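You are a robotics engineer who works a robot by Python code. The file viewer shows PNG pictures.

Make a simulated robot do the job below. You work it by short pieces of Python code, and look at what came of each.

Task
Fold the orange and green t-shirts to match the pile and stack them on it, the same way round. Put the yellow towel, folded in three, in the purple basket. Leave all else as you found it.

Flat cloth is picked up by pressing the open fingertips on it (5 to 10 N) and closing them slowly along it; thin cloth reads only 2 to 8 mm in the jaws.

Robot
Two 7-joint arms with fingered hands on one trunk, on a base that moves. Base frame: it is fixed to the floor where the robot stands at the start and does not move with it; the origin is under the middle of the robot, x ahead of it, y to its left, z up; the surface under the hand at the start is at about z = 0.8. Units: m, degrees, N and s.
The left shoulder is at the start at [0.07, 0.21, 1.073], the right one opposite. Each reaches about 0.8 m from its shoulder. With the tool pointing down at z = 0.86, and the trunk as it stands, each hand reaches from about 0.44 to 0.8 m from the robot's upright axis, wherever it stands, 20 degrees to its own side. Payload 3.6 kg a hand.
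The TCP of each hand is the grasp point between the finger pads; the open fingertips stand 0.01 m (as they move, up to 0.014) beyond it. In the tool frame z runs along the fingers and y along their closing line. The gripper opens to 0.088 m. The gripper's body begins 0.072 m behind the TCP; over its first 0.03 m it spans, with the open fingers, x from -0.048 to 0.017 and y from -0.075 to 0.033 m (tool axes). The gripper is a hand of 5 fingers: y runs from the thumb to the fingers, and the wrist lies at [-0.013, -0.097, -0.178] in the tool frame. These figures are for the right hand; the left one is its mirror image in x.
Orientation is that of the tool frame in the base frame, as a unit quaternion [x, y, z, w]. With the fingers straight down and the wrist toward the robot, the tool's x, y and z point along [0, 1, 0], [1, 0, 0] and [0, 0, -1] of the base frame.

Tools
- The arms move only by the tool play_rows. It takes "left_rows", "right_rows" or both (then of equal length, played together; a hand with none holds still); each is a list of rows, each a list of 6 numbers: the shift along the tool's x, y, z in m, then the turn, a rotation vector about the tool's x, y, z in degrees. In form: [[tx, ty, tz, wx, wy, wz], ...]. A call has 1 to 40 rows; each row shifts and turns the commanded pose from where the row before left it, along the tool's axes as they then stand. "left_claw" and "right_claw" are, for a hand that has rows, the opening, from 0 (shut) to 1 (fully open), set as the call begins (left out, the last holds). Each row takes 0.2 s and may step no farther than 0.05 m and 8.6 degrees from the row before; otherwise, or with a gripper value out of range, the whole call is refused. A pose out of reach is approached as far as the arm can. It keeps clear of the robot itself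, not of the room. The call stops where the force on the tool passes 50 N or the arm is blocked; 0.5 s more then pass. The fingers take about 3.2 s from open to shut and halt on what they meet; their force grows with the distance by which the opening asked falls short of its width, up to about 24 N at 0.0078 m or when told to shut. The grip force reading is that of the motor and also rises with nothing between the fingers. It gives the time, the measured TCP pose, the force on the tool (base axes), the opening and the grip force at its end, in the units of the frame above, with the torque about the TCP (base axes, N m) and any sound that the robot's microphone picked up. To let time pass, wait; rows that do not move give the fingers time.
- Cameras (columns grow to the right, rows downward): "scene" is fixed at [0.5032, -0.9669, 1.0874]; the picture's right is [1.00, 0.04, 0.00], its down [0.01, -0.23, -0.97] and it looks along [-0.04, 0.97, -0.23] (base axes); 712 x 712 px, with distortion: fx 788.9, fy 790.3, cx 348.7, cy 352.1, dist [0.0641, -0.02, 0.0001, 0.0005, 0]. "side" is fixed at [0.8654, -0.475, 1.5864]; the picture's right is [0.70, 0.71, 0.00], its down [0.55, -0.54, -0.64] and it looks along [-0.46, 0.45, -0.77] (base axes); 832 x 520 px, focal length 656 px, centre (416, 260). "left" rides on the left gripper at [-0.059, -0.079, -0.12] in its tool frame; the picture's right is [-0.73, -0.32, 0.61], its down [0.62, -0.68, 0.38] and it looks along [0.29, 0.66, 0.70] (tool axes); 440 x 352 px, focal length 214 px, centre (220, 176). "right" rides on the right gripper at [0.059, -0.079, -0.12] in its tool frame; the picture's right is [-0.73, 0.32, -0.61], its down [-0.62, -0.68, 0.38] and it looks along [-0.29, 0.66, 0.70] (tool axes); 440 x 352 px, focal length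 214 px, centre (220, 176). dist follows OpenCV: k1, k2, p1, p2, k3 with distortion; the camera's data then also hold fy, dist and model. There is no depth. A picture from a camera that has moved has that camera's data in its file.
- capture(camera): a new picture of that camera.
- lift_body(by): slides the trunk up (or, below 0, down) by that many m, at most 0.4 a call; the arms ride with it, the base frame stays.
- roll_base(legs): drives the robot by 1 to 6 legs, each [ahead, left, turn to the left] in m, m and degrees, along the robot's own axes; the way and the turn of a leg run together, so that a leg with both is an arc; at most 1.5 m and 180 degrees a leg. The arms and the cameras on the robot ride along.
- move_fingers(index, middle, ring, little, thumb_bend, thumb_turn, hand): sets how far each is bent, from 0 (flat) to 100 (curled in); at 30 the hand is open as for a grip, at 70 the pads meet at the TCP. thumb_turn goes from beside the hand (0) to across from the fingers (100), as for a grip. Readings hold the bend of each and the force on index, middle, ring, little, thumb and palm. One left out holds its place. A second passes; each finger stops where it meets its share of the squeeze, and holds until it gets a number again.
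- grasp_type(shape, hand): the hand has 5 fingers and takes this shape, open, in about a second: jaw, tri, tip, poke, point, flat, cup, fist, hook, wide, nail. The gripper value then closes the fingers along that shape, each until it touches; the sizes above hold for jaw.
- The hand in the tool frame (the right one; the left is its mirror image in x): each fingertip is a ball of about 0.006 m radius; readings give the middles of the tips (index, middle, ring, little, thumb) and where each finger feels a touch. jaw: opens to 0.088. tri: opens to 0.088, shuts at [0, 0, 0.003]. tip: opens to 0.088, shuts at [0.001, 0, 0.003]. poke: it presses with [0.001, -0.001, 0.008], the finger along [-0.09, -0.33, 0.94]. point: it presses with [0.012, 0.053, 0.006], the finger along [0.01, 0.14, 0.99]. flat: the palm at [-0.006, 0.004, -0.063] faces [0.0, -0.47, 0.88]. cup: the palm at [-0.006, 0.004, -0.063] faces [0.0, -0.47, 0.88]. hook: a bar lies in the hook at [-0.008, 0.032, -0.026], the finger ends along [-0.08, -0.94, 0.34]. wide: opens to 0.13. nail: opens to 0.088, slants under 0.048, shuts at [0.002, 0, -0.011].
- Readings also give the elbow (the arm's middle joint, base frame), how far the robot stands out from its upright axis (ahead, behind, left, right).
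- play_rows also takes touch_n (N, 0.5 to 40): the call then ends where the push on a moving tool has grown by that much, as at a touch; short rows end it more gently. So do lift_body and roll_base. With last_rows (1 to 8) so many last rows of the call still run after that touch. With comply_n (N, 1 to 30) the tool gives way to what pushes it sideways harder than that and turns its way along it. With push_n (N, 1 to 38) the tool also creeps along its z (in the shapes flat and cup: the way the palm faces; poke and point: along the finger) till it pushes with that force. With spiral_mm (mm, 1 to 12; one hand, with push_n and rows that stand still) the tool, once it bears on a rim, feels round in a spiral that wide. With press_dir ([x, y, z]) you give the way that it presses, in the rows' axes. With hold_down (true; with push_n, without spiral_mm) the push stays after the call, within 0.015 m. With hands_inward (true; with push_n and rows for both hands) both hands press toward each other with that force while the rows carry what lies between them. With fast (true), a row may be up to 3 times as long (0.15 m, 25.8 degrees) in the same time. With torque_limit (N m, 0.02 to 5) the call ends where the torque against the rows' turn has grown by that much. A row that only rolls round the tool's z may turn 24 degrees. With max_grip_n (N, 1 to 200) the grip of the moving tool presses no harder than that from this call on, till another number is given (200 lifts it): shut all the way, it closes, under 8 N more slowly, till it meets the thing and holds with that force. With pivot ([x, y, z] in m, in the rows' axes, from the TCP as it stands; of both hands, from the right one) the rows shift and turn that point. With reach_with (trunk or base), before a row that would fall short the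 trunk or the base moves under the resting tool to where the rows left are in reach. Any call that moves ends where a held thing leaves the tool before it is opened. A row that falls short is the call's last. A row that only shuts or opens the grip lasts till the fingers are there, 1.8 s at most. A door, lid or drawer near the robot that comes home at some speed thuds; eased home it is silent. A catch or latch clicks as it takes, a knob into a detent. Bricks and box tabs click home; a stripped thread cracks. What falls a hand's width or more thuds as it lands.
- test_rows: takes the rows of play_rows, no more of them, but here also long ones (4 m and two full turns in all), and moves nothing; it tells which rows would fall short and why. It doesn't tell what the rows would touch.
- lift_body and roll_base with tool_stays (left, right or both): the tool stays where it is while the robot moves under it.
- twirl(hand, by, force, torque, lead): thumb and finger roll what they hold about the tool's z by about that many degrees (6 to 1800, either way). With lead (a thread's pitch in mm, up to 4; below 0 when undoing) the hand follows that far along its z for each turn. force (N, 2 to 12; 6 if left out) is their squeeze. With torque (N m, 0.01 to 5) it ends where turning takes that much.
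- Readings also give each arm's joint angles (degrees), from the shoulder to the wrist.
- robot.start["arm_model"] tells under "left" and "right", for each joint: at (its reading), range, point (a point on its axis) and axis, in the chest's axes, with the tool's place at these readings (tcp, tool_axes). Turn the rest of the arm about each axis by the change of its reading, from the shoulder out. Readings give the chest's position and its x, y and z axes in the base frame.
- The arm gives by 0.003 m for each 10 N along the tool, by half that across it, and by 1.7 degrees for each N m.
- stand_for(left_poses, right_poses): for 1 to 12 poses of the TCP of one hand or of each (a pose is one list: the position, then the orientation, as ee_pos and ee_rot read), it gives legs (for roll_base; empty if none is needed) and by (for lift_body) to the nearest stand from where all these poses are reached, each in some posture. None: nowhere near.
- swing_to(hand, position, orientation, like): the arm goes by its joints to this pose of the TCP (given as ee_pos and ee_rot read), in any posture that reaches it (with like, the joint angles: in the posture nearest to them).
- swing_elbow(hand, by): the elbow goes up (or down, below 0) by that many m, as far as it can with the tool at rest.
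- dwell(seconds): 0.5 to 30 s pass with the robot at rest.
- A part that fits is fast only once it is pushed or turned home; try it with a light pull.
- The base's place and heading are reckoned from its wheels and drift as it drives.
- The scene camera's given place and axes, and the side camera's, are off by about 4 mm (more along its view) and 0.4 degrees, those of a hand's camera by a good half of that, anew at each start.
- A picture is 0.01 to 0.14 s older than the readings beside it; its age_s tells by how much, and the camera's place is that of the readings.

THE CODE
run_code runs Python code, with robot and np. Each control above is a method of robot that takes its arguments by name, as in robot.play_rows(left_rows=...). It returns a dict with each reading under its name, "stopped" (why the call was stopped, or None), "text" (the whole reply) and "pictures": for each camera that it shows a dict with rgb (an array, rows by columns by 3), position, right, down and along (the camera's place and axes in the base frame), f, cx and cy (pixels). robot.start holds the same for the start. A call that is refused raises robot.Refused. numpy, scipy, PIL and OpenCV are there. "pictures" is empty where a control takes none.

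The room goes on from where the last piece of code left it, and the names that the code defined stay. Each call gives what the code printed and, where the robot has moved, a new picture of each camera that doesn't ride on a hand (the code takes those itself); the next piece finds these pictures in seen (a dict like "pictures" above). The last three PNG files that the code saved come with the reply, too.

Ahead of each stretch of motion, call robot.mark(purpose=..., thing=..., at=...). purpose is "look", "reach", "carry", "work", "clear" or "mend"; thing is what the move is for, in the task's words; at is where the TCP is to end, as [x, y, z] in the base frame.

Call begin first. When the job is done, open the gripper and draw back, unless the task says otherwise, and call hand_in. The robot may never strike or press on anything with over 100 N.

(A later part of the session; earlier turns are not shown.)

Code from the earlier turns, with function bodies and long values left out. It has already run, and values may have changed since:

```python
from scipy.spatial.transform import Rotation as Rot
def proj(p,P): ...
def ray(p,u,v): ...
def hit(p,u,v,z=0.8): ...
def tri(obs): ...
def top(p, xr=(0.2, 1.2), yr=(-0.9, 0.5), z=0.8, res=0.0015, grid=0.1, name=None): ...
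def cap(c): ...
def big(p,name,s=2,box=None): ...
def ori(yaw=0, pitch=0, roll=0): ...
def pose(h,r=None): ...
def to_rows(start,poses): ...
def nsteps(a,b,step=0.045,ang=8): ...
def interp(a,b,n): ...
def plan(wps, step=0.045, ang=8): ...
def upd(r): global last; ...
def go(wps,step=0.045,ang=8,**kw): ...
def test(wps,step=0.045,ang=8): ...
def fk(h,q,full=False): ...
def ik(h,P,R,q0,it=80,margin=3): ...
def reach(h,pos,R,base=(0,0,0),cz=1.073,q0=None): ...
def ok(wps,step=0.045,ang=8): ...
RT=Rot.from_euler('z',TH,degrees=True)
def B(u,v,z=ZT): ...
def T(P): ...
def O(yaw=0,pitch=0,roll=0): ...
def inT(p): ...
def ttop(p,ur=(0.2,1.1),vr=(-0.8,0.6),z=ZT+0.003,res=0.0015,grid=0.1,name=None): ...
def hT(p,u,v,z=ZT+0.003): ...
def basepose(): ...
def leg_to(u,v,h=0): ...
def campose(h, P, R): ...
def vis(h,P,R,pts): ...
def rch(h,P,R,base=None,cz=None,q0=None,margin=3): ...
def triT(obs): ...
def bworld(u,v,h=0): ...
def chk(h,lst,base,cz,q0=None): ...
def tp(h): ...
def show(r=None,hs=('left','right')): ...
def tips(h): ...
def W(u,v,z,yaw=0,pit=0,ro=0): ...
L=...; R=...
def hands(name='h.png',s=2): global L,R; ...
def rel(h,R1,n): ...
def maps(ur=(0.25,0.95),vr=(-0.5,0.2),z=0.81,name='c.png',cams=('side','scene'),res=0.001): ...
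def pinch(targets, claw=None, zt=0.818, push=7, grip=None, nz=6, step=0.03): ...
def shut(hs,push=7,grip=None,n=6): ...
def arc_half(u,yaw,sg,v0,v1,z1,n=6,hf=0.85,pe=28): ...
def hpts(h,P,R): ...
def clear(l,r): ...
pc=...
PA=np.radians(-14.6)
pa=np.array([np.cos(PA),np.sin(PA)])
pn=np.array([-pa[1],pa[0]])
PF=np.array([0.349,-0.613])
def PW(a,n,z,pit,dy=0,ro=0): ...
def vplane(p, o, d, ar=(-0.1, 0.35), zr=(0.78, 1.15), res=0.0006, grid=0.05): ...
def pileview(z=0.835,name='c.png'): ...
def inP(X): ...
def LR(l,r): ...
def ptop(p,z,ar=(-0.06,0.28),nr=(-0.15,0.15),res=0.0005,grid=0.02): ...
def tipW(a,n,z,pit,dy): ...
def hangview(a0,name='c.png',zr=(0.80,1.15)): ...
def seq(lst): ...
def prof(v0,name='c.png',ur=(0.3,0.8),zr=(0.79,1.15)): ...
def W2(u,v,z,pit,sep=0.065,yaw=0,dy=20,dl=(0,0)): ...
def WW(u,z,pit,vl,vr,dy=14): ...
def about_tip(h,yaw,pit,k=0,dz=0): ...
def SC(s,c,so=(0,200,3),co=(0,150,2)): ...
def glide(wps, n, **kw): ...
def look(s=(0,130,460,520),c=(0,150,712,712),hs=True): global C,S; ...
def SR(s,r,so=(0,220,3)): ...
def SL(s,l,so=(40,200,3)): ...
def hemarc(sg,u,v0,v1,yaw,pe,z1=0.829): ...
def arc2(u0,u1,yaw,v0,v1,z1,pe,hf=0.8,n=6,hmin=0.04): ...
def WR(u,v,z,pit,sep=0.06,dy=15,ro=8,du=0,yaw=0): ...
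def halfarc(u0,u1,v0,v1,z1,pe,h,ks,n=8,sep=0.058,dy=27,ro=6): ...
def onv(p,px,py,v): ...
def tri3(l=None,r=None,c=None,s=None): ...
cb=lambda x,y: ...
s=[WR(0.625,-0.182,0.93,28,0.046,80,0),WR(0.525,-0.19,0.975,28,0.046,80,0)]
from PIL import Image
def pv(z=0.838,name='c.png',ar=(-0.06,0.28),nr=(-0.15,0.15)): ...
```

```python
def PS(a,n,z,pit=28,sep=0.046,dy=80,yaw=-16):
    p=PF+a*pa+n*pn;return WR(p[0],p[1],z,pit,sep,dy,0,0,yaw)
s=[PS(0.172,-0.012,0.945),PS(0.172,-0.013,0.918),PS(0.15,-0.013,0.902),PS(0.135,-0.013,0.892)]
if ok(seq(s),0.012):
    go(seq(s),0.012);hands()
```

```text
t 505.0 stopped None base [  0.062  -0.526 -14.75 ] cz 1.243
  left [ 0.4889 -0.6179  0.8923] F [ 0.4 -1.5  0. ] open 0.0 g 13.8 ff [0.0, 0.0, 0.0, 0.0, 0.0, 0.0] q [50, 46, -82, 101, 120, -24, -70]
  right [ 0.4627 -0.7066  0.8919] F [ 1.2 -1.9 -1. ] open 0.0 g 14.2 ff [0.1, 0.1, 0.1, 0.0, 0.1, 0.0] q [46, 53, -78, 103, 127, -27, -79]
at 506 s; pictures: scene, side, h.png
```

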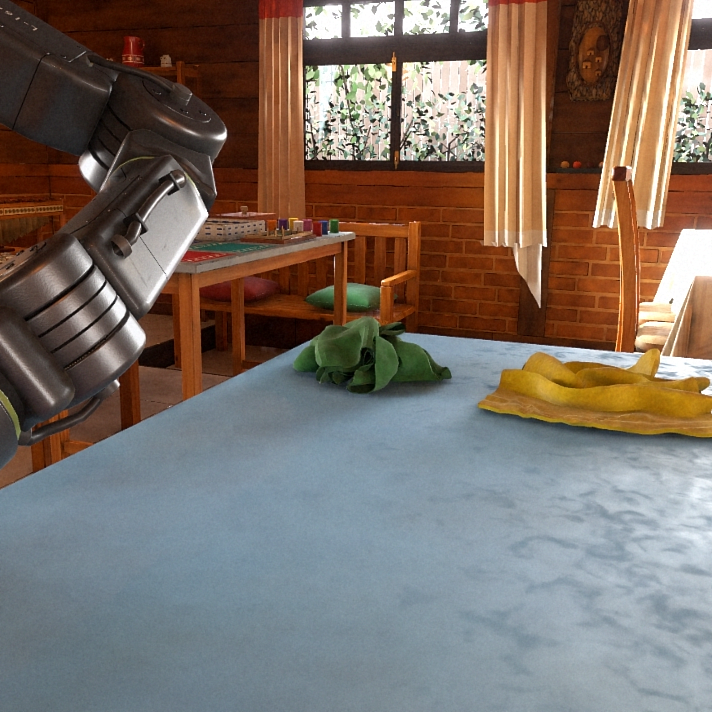

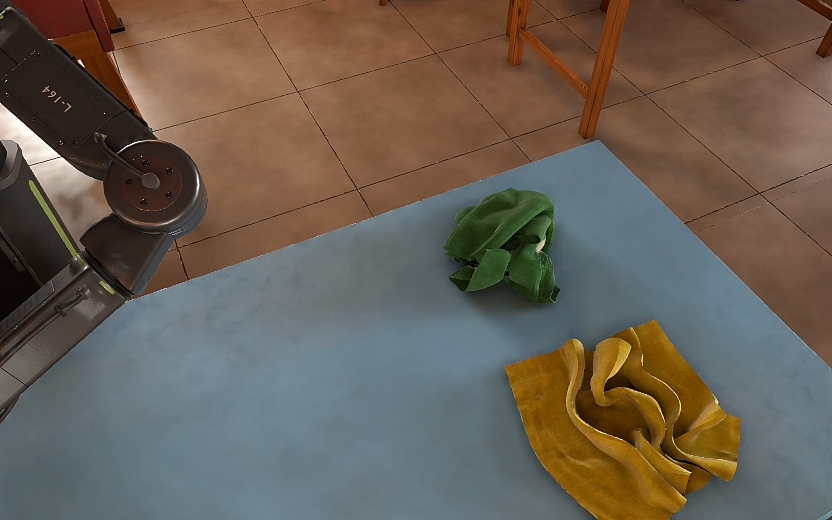

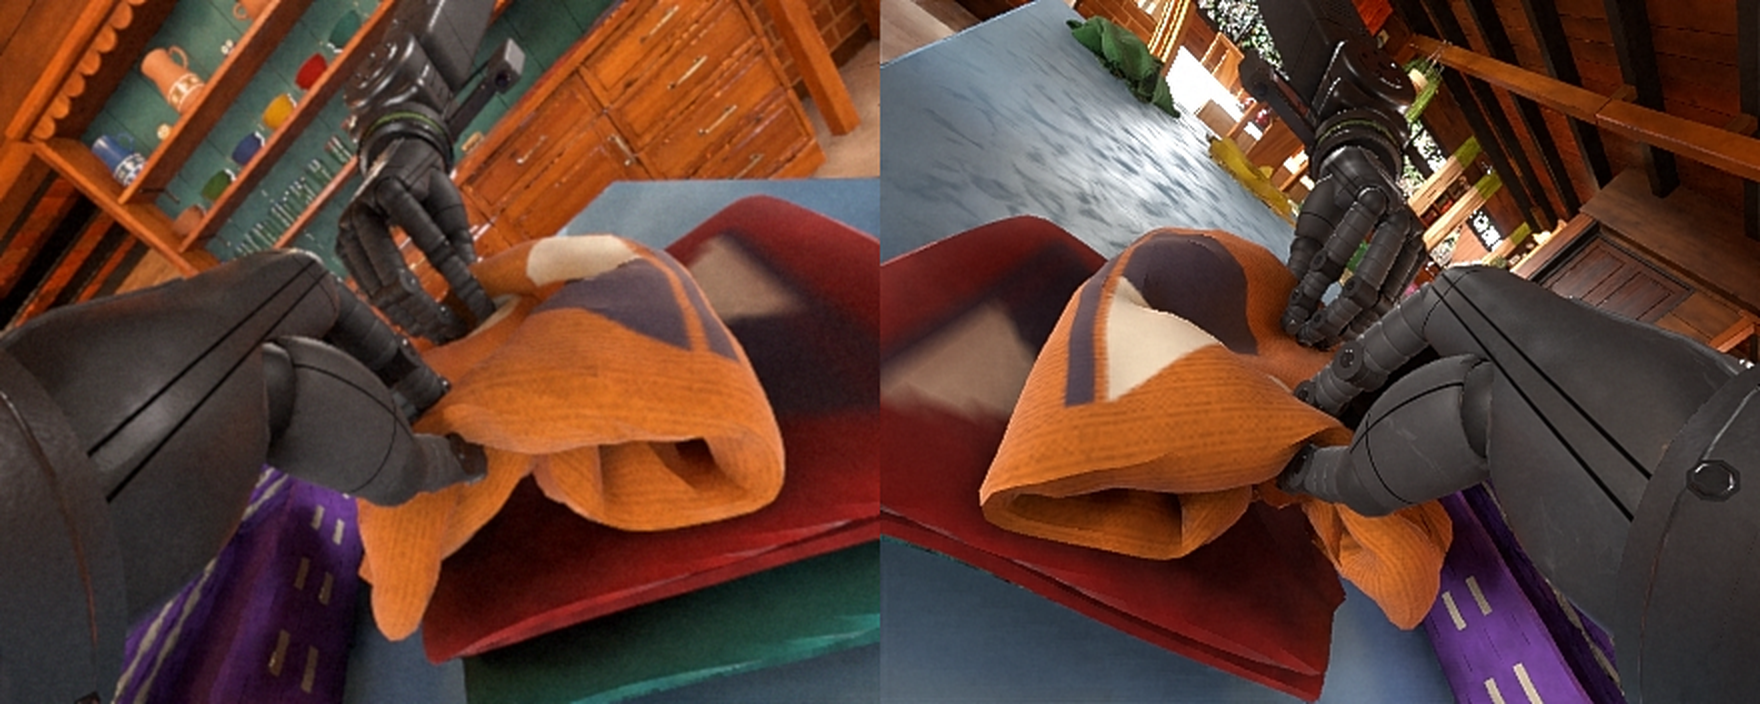

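```python
hands()
pv(0.85)
print(tp('left'),tp('right'))
print(tips('left'));print(tips('right'))
```

```text
[ 0.4889 -0.6179  0.8923] [ 0.4627 -0.7066  0.8919]
[[ 0.4837 -0.6223  0.8899]
 [ 0.4961 -0.6238  0.8906]
 [ 0.5133 -0.621   0.8916]
 [ 0.5245 -0.617   0.9019]
 [ 0.49   -0.6084  0.8828]]
[[ 0.4556 -0.6998  0.8898]
 [ 0.4733 -0.7067  0.8896]
 [ 0.4831 -0.7162  0.8906]
 [ 0.4931 -0.7274  0.9   ]
 [ 0.4592 -0.7163  0.8816]]
at 509 s; pictures: h.png, c.png
```

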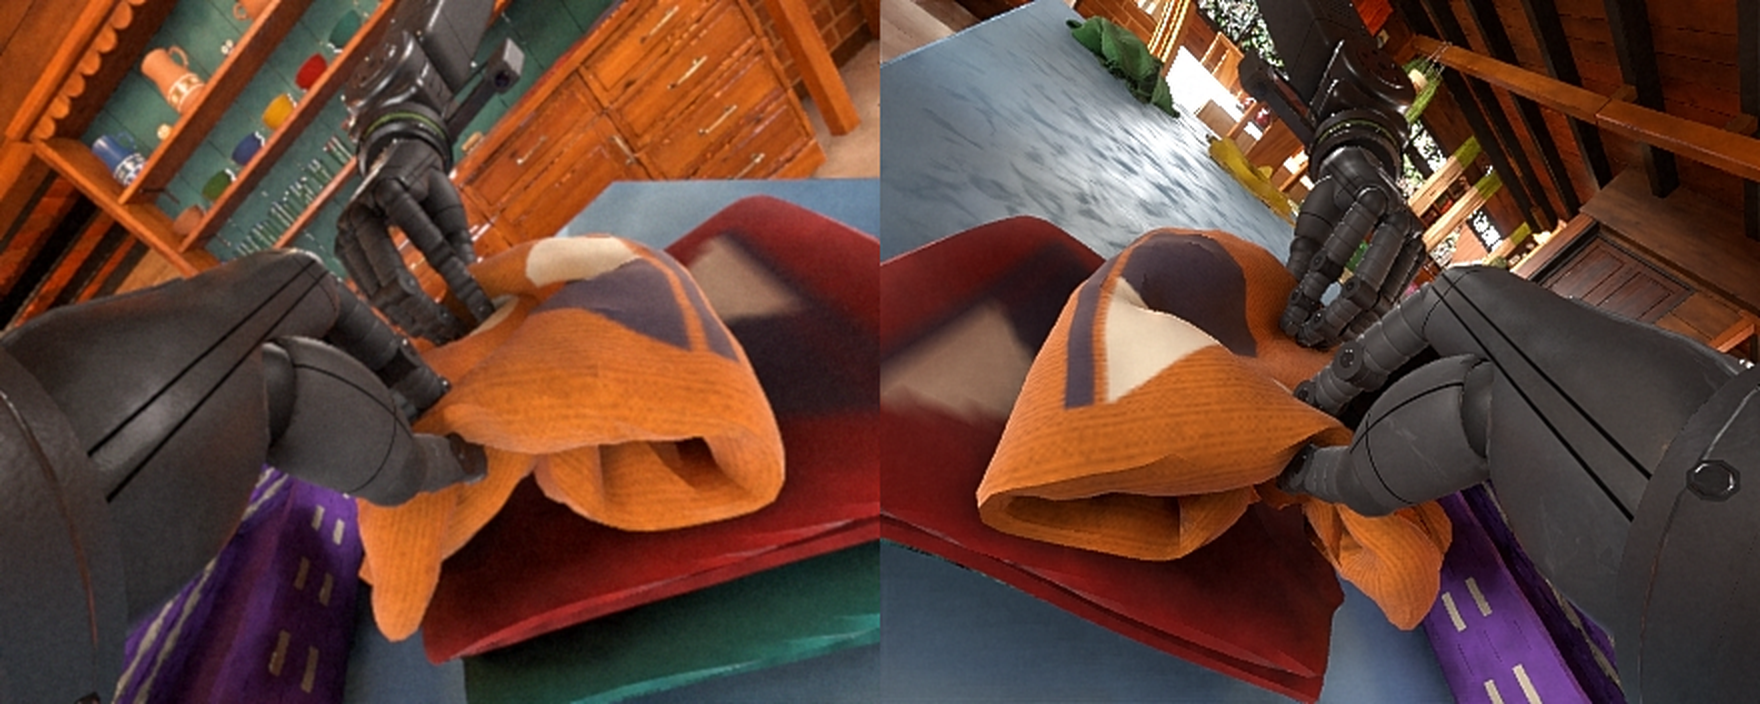

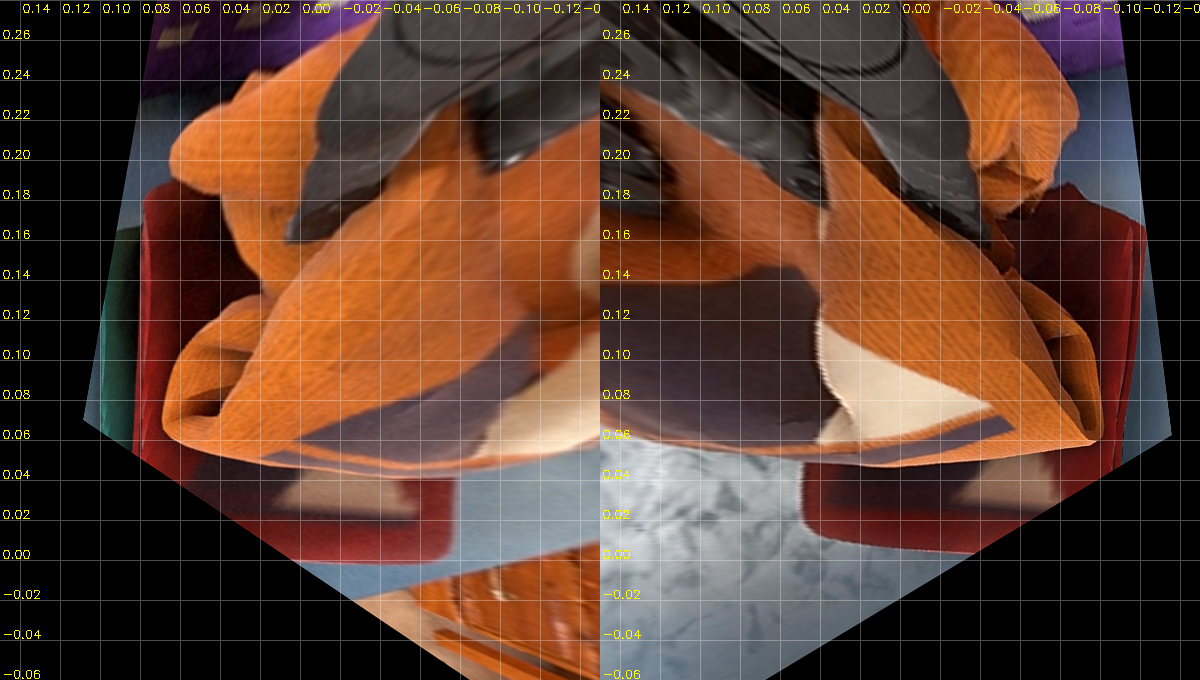

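```python
print(PF,pa,pn)
w=PS(0.135,-0.013,0.892);print(w['left'])
```

```text
[ 0.349 -0.613] [ 0.96770917 -0.25206936] [0.25206936 0.96770917]
(array([ 0.26527857, -0.73993057,  0.892     ]), Rotation.from_matrix(array([[ 9.08143174e-01, -3.69654607e-01, -1.96548841e-01],
                            [-4.18659738e-01, -8.01842829e-01, -4.26347395e-01],
                            [-5.55111512e-17,  4.69471563e-01, -8.82947593e-01]])))
at 509 s; pictures: none, as the robot has not moved
```

```python
def PT(a,n,z,tilt,pit=28,sep=0.046,dy=80,yaw=-16):
    w=PS(a,n,z,pit,sep,dy,yaw)
    ax=RT.apply([-np.sin(np.radians(yaw)),np.cos(np.radians(yaw)),0])
    Rr=Rot.from_rotvec(ax*np.radians(tilt))   # +tilt: far end down, fold end up
    return {h:(w[h][0],Rr*w[h][1]) for h in w}
w=seq([PT(0.137,-0.013,0.905,26)])
if ok(w,0.01,5):
    robot.mark(purpose='carry',thing='orange t-shirt',at=list(PS(0.121,-0.013,0.862)['left'][0]))
    go(w,0.01,5)
    hands();pv(0.85)
    print(tips('left'));print(tips('right'))
```

```text
t 511.4 stopped None base [  0.062  -0.526 -14.75 ] cz 1.2433
  left [ 0.4905 -0.6159  0.9047] F [-0.9 -1.   1.4] open 0.0 g 14.0 ff [0.1, 0.0, 0.1, 0.0, 0.0, 0.0] q [56, 41, -84, 90, 132, -41, -55]
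  right [ 0.4656 -0.7038  0.9052] F [ 2.1 -0.7 -1.9] open 0.0 g 13.9 ff [0.0, 0.0, 0.0, 0.1, 0.0, 0.0] q [55, 48, -84, 92, 135, -42, -59]
[[ 0.4847 -0.6201  0.9042]
 [ 0.4972 -0.622   0.8991]
 [ 0.5122 -0.6182  0.8933]
 [ 0.5269 -0.6153  0.8982]
 [ 0.4878 -0.6052  0.8968]]
[[ 0.4587 -0.6965  0.9072]
 [ 0.4743 -0.7034  0.8987]
 [ 0.4833 -0.7127  0.8943]
 [ 0.496  -0.7248  0.8973]
 [ 0.4579 -0.7123  0.8963]]
at 512 s; pictures: scene, side, h.png, c.png
```

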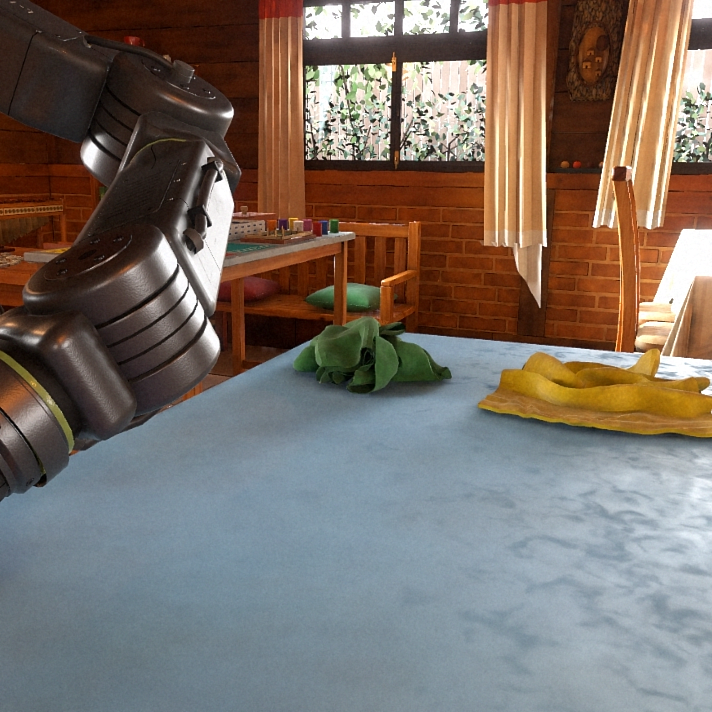

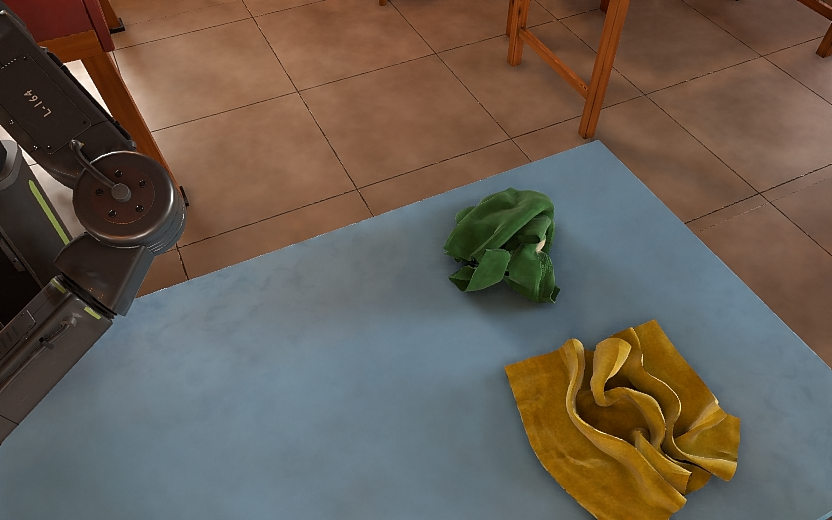

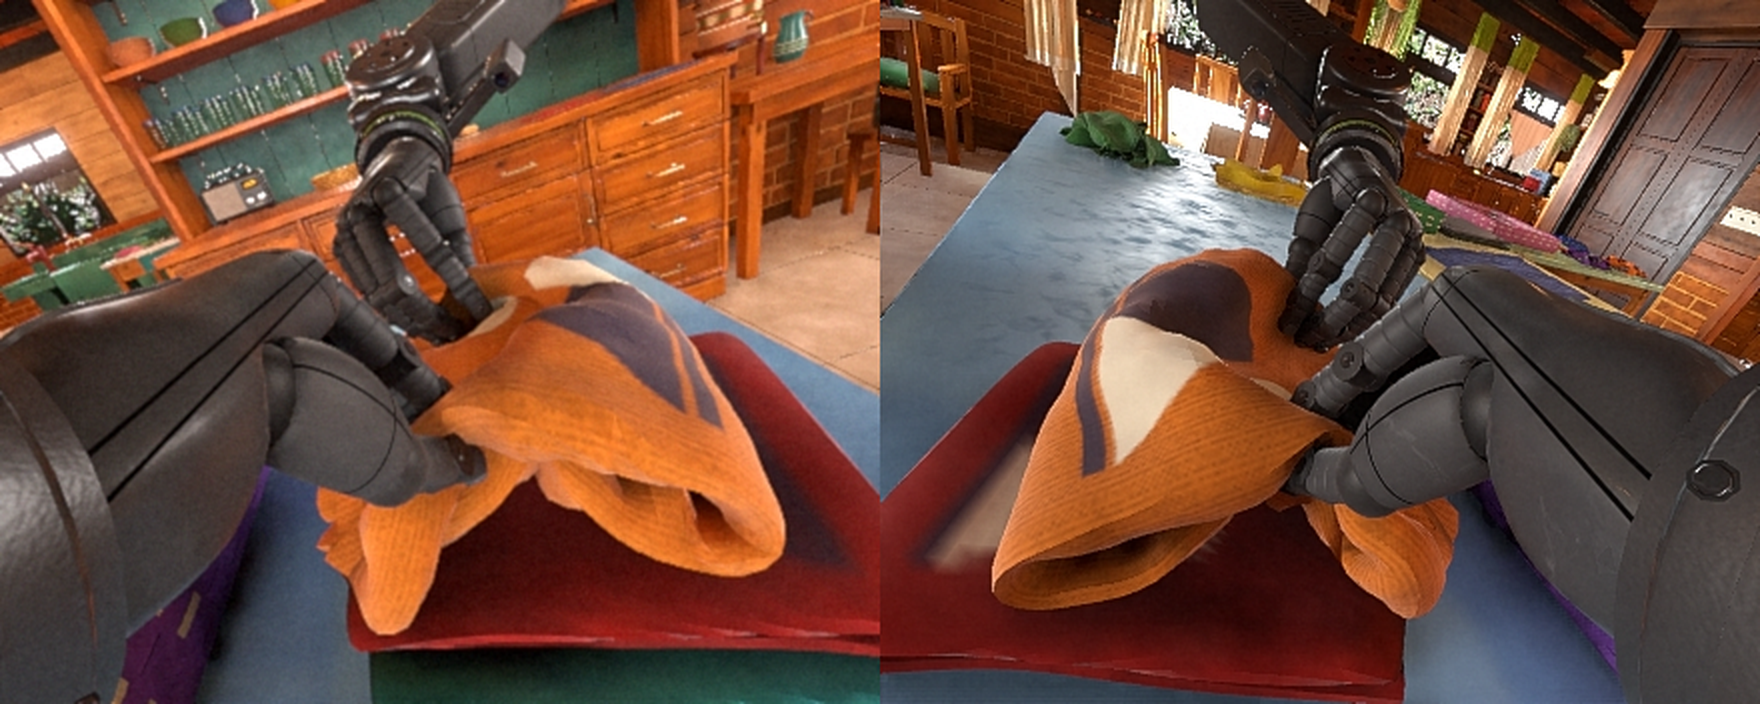

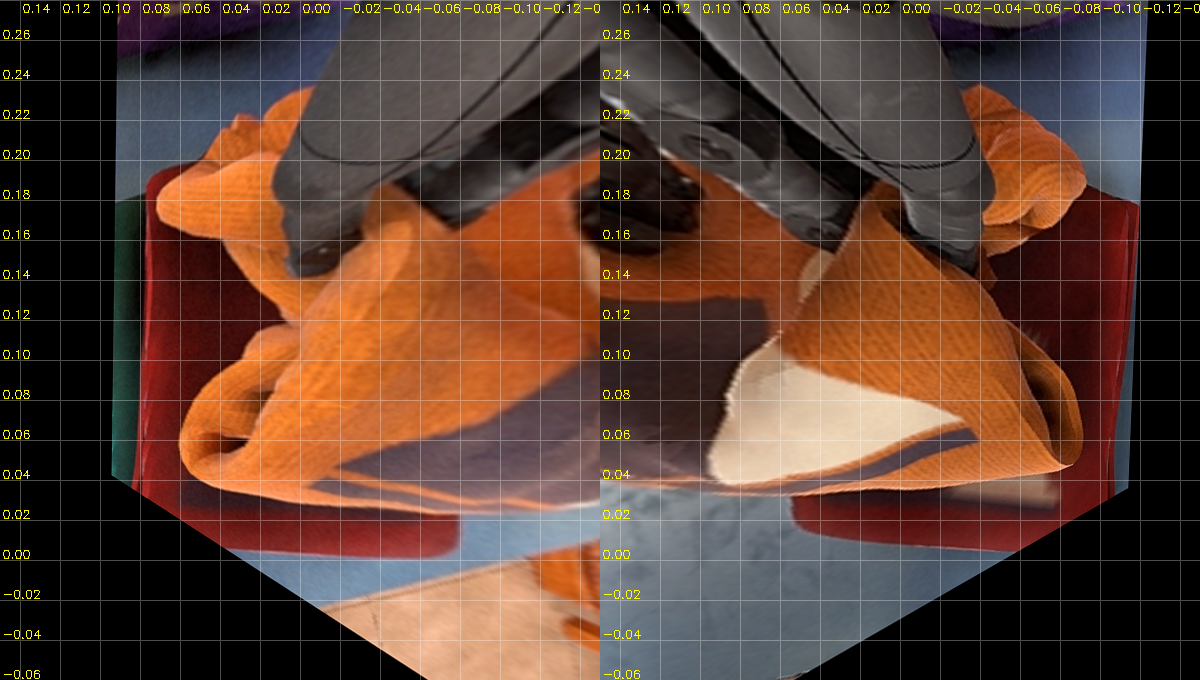

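```python
w=seq([PT(0.125,-0.013,0.899,37),PT(0.112,-0.013,0.888,37),PT(0.116,-0.013,0.876,20)])
if ok(w,0.008,5):
    go(w,0.008,5)
    hands();pv(0.85)
    print(tips('left'));print(tips('right'))
```

```text
t 518.3 stopped None base [  0.062  -0.526 -14.75 ] cz 1.2426
  left [ 0.4704 -0.6101  0.8767] F [-1.1 -1.2  1.7] open 0.0 g 13.9 ff [0.1, 0.0, 0.0, 0.1, 0.0, 0.1] q [51, 43, -84, 94, 128, -35, -61]
  right [ 0.4452 -0.6989  0.8765] F [ 1.5 -0.1 -0.9] open 0.0 g 14.4 ff [0.0, 0.1, 0.1, 0.0, 0.0, 0.0] q [50, 50, -83, 96, 134, -36, -67]
[[ 0.4646 -0.6143  0.8758]
 [ 0.4776 -0.6163  0.872 ]
 [ 0.4931 -0.6125  0.8675]
 [ 0.5072 -0.6094  0.8736]
 [ 0.4683 -0.5996  0.8683]]
[[ 0.4381 -0.6916  0.8776]
 [ 0.4544 -0.6987  0.8709]
 [ 0.4639 -0.7081  0.8676]
 [ 0.4762 -0.72    0.8721]
 [ 0.4383 -0.7076  0.8671]]
at 519 s; pictures: scene, side, h.png, c.png
```

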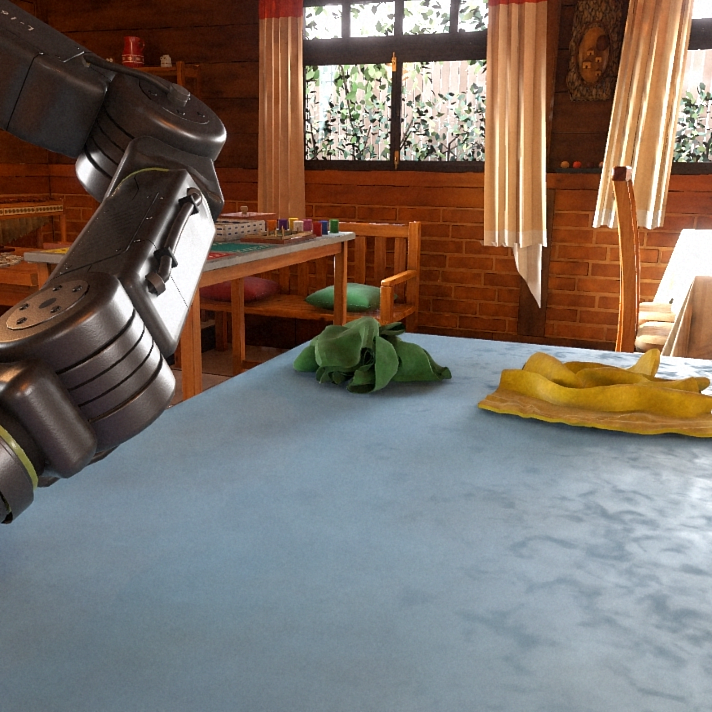

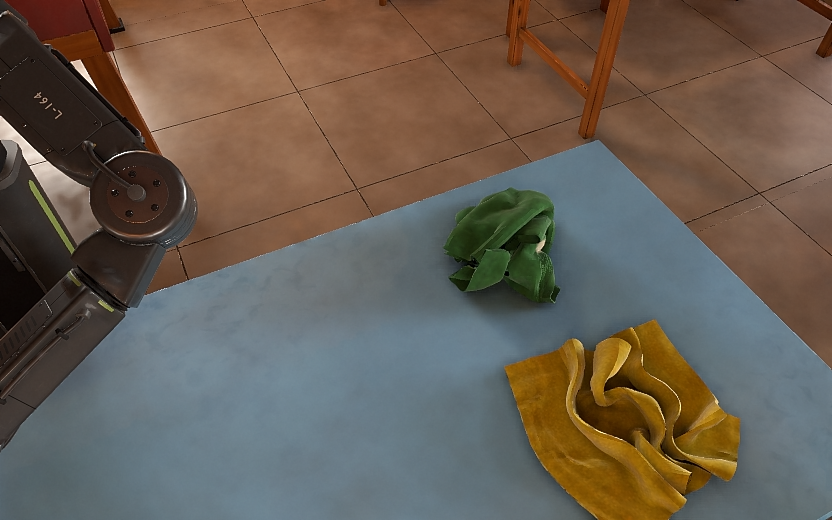

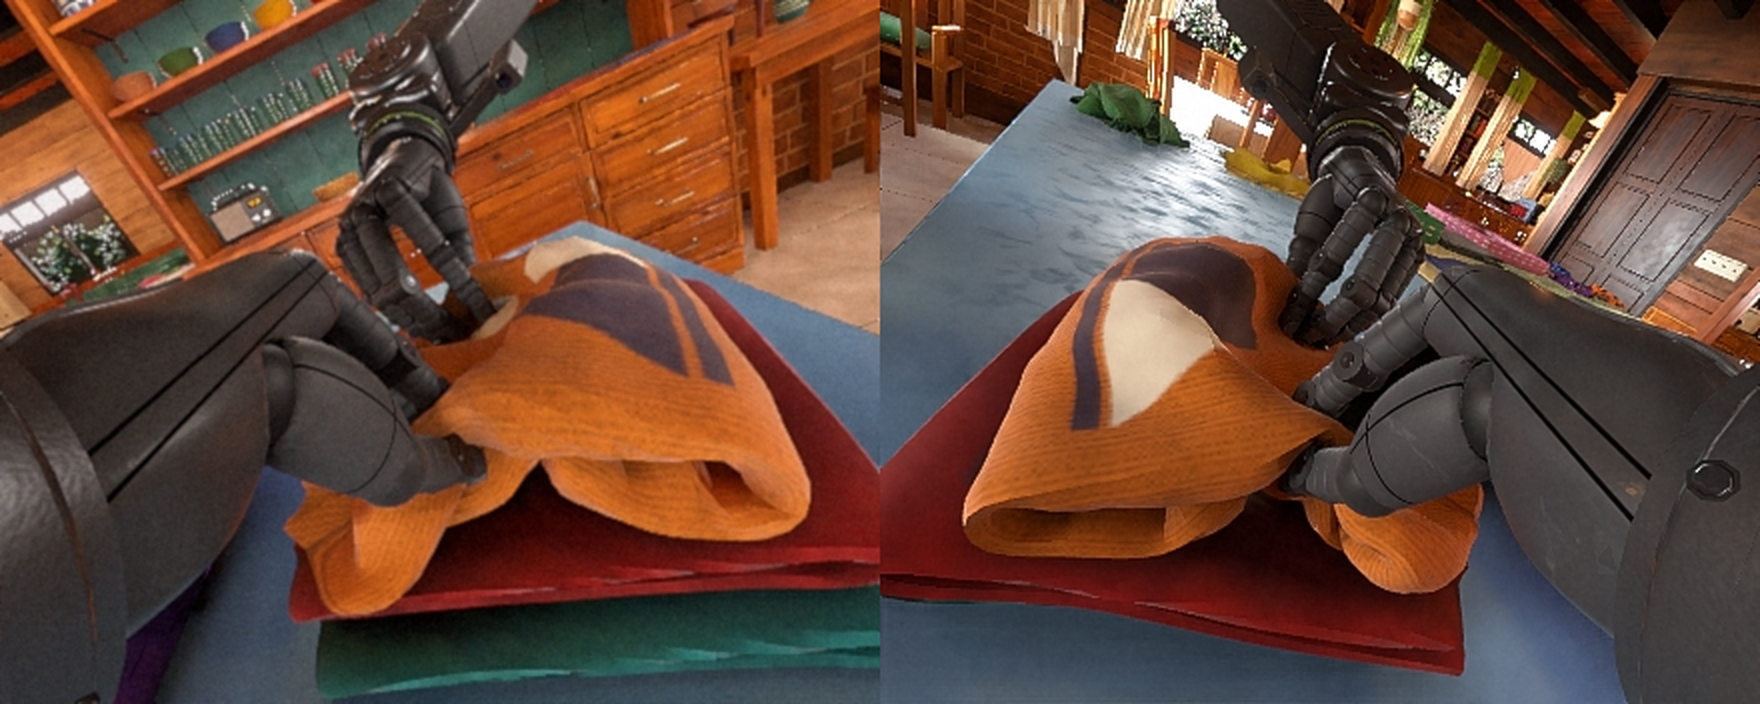

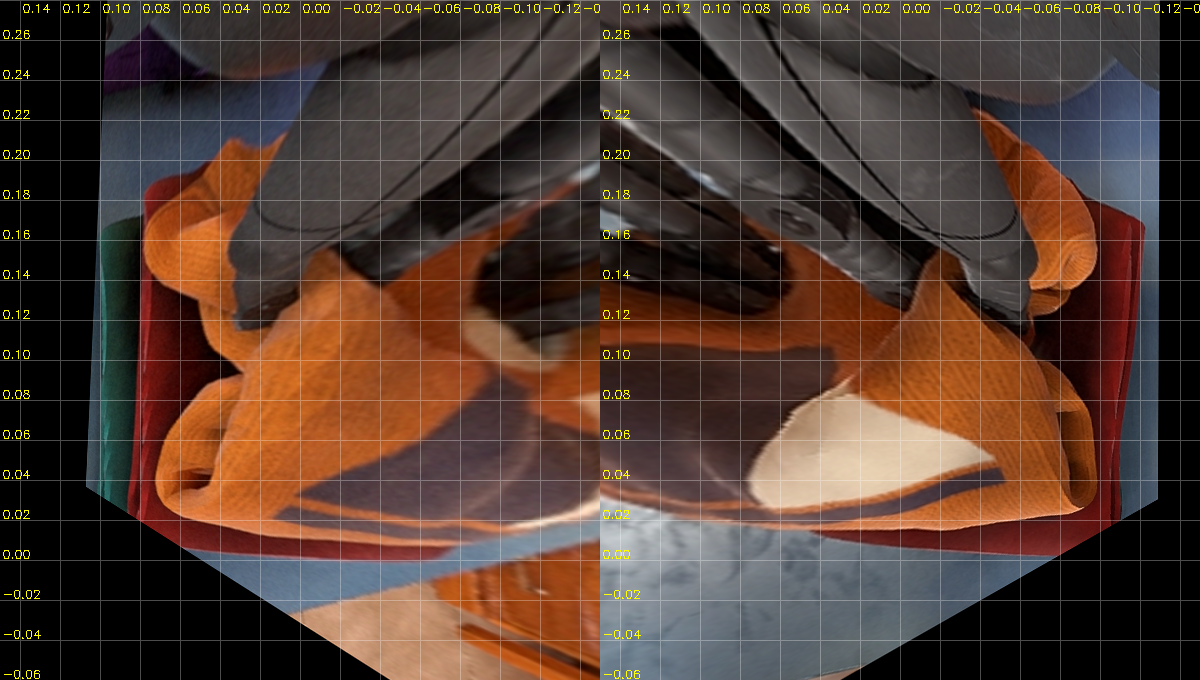

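```python
w=seq([PT(0.118,-0.013,0.868,8,sep=0.05),PT(0.12,-0.013,0.863,0,sep=0.054)])
if ok(w,0.006,5):
    go(w,0.006,5)
    hands();pv(0.85)
    print(tips('left'));print(tips('right'))
```

```text
t 524.3 stopped None base [  0.062  -0.526 -14.75 ] cz 1.2426
  left [ 0.476  -0.6049  0.8638] F [-2.5 -6.1  3. ] open 0.0 g 13.9 ff [0.0, 0.0, 0.1, 0.0, 0.1, 0.0] q [43, 46, -78, 100, 121, -25, -77]
  right [ 0.4469 -0.7067  0.8638] F [1.  3.4 3.1] open 0.0 g 14.4 ff [0.1, 0.1, 0.1, 0.0, 0.1, 0.1] q [41, 53, -77, 101, 129, -26, -84]
[[ 0.4715 -0.6095  0.8617]
 [ 0.4843 -0.6119  0.8616]
 [ 0.4994 -0.6087  0.8634]
 [ 0.5116 -0.6039  0.8734]
 [ 0.4767 -0.5961  0.8543]]
[[ 0.4394 -0.6995  0.8607]
 [ 0.4575 -0.7068  0.8615]
 [ 0.4683 -0.7161  0.8623]
 [ 0.4773 -0.7275  0.872 ]
 [ 0.4434 -0.7164  0.8536]]
at 525 s; pictures: scene, side, h.png, c.png
```

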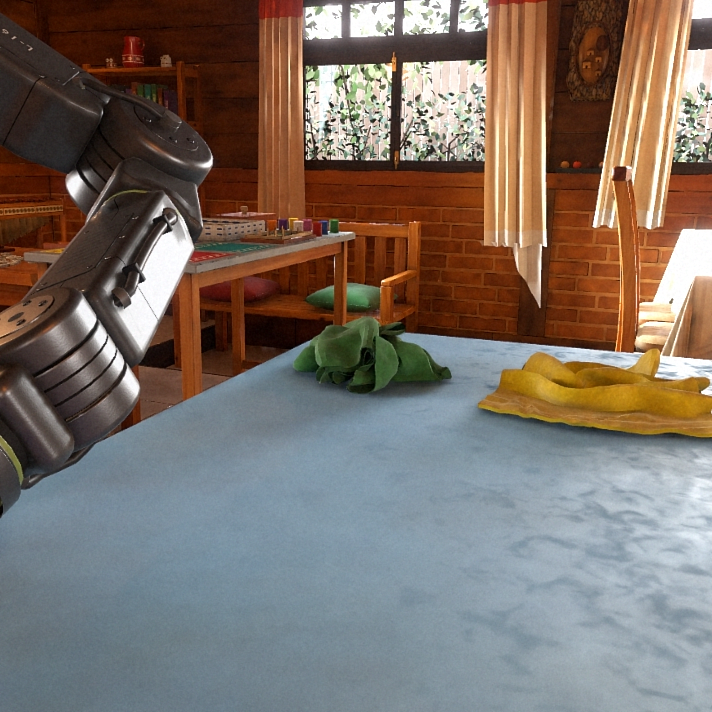

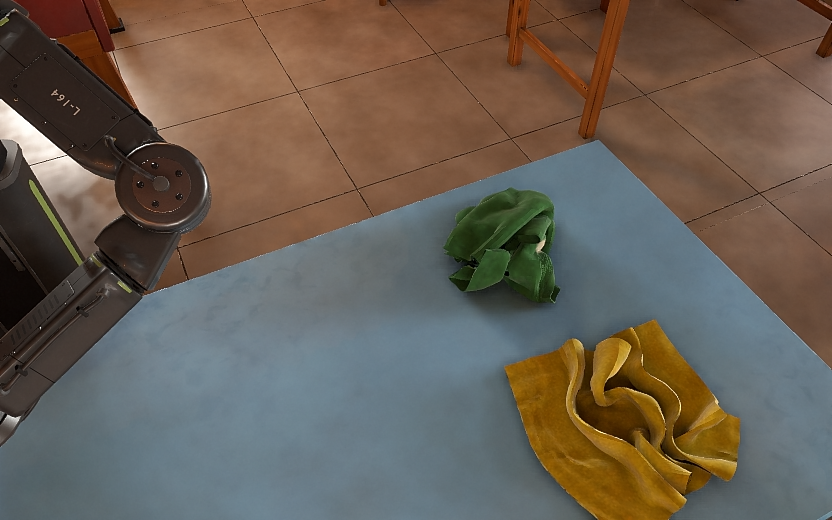

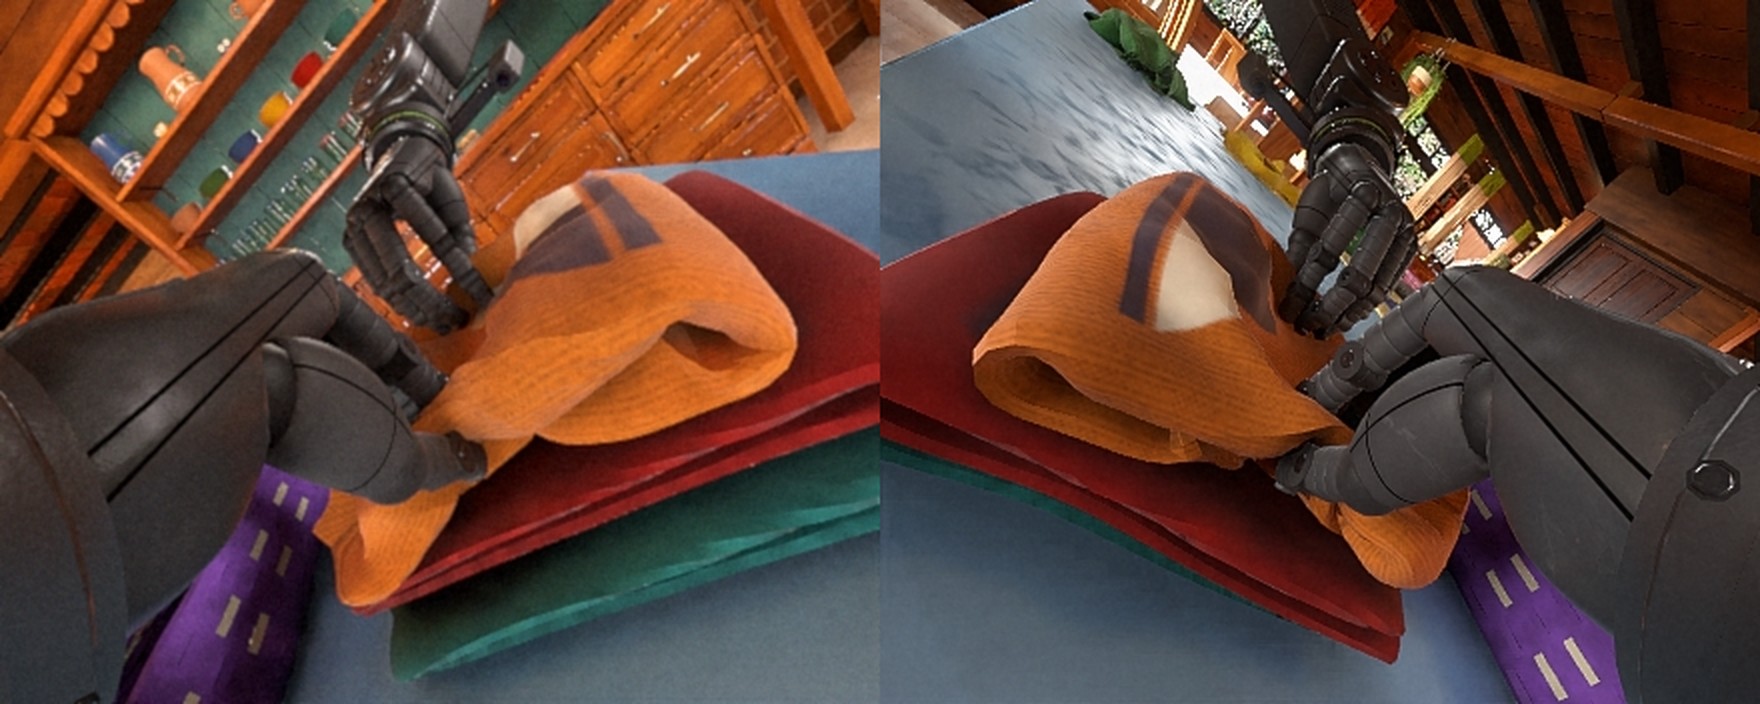

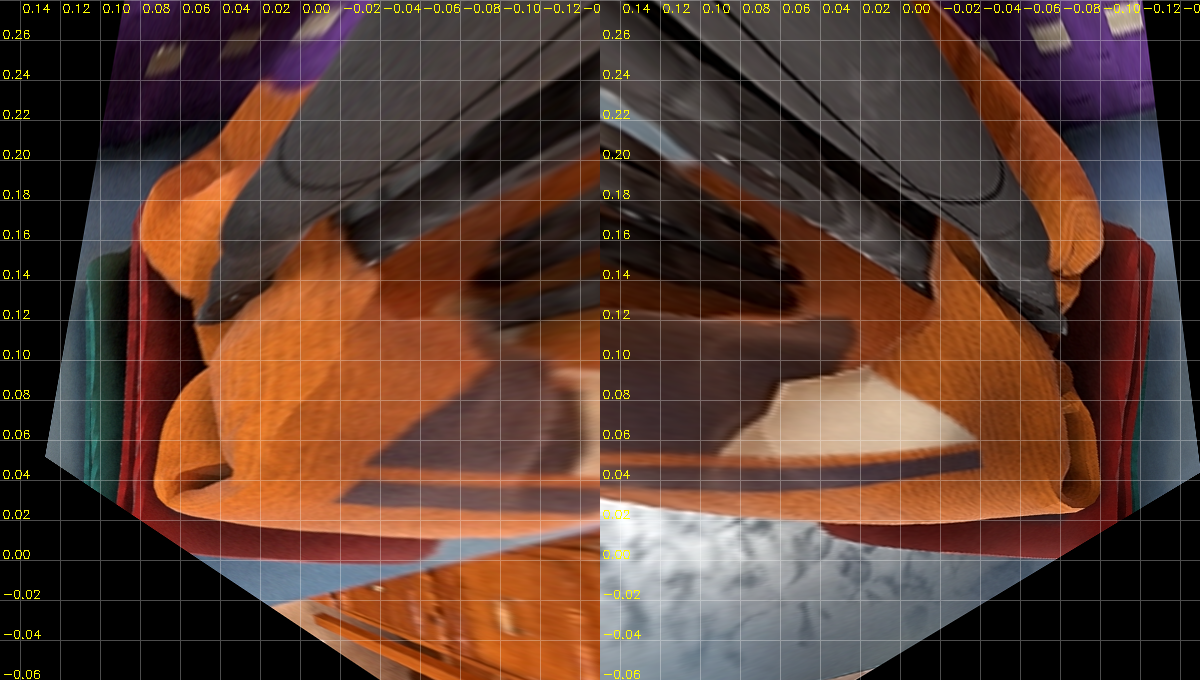

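```python
robot.mark(purpose='clear',thing='orange t-shirt',at=list(PS(0.12,-0.013,0.93,sep=0.11)['left'][0]))
w=seq([PS(0.12,-0.013,0.866,sep=0.0535),PS(0.12,-0.013,0.868,sep=0.0535),PS(0.12,-0.013,0.870,sep=0.0535),PS(0.12,-0.013,0.872,sep=0.054),PS(0.12,-0.013,0.873,sep=0.055),PS(0.12,-0.013,0.874,sep=0.057),PS(0.12,-0.013,0.875,sep=0.062),
       PS(0.12,-0.013,0.877,sep=0.08),PS(0.12,-0.013,0.89,sep=0.10),PS(0.125,-0.013,0.93,pit=20,sep=0.115)])
if ok(w,0.012,5):
    go(w,0.012,5,left_claw=0.35,right_claw=0.35)
    hands();pv(0.855)
```

```text
t 529.1 stopped None base [  0.062  -0.526 -14.75 ] cz 1.2423
  left [ 0.4997 -0.5455  0.9292] F [-0.5 -1.9 -0.5] open 0.031 g 0.0 ff [0.0, 0.0, 0.0, 0.0, 0.0, 0.0] q [59, 58, -85, 110, 114, -31, -59]
  right [ 0.4353 -0.7678  0.9291] F [ 1.  -1.4 -0.7] open 0.0317 g 0.0 ff [0.0, 0.0, 0.0, 0.1, 0.1, 0.0] q [55, 65, -81, 111, 119, -32, -65]
at 529 s; pictures: scene, side, h.png, c.png
```

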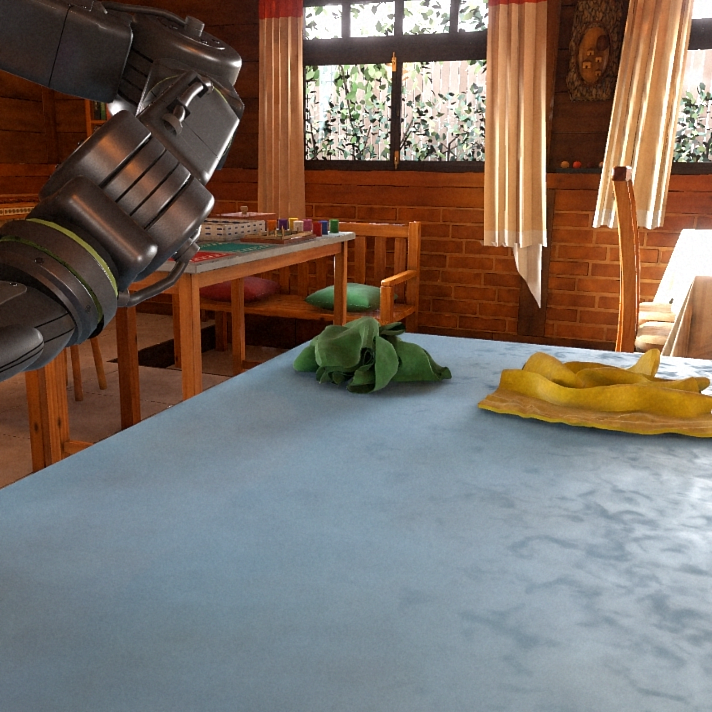

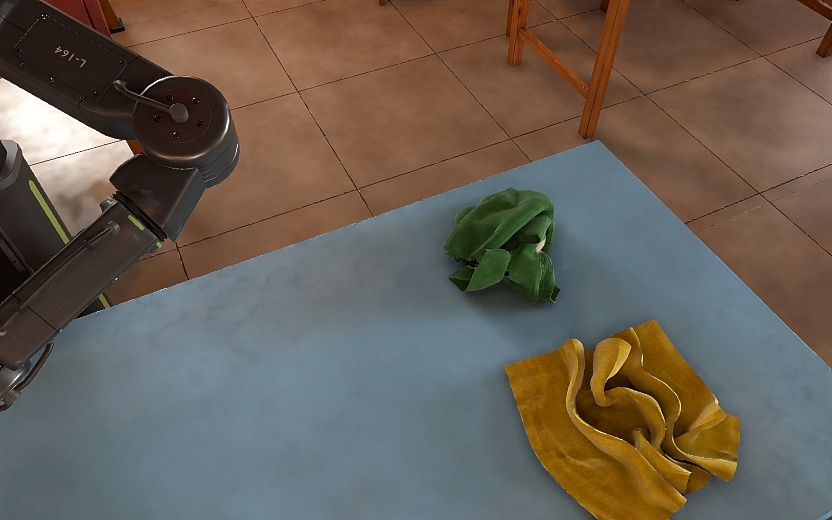

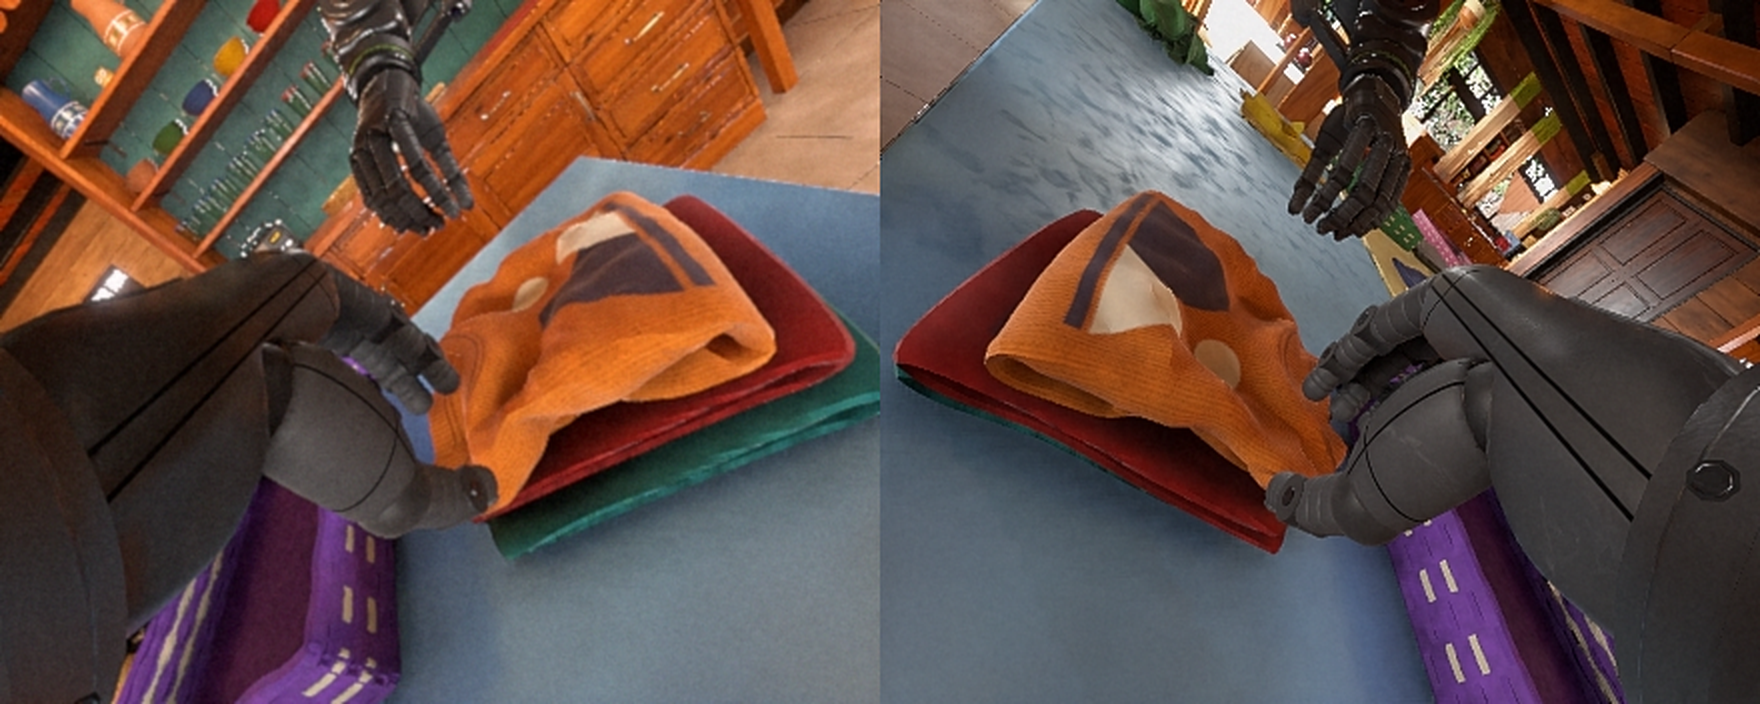

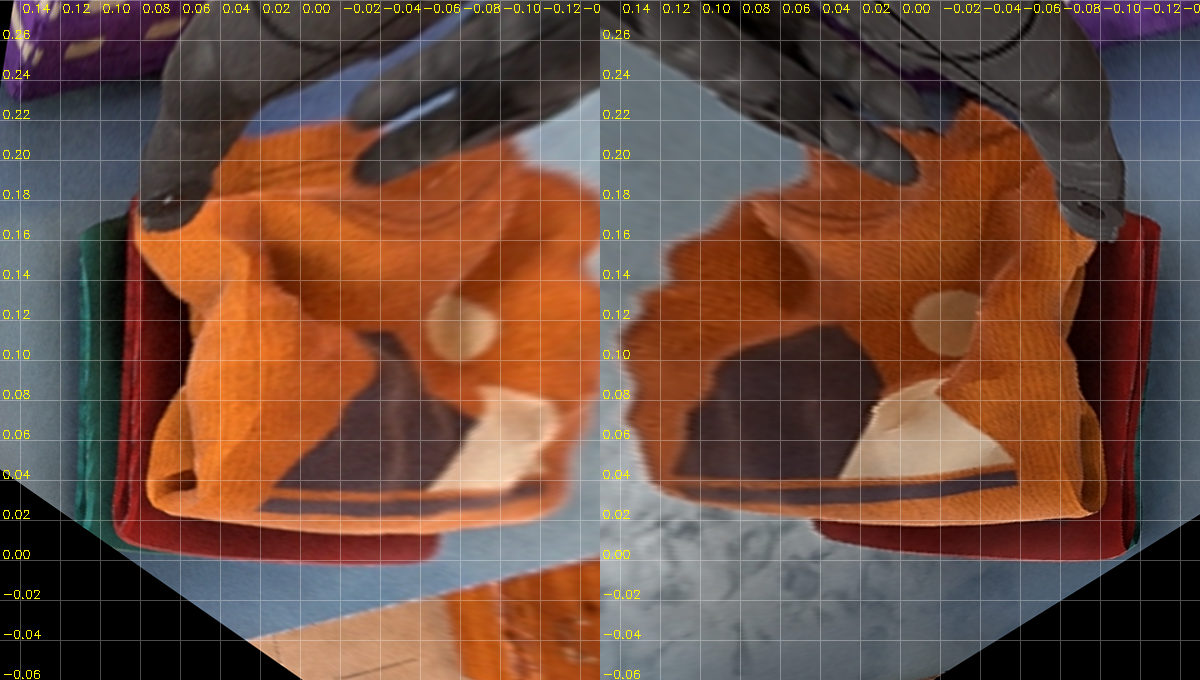

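```python
big(L,'l.png',3,(150,70,440,320));big(R,'r.png',3,(0,70,290,320))
```

```text
at 529 s; pictures: l.png, r.png
```

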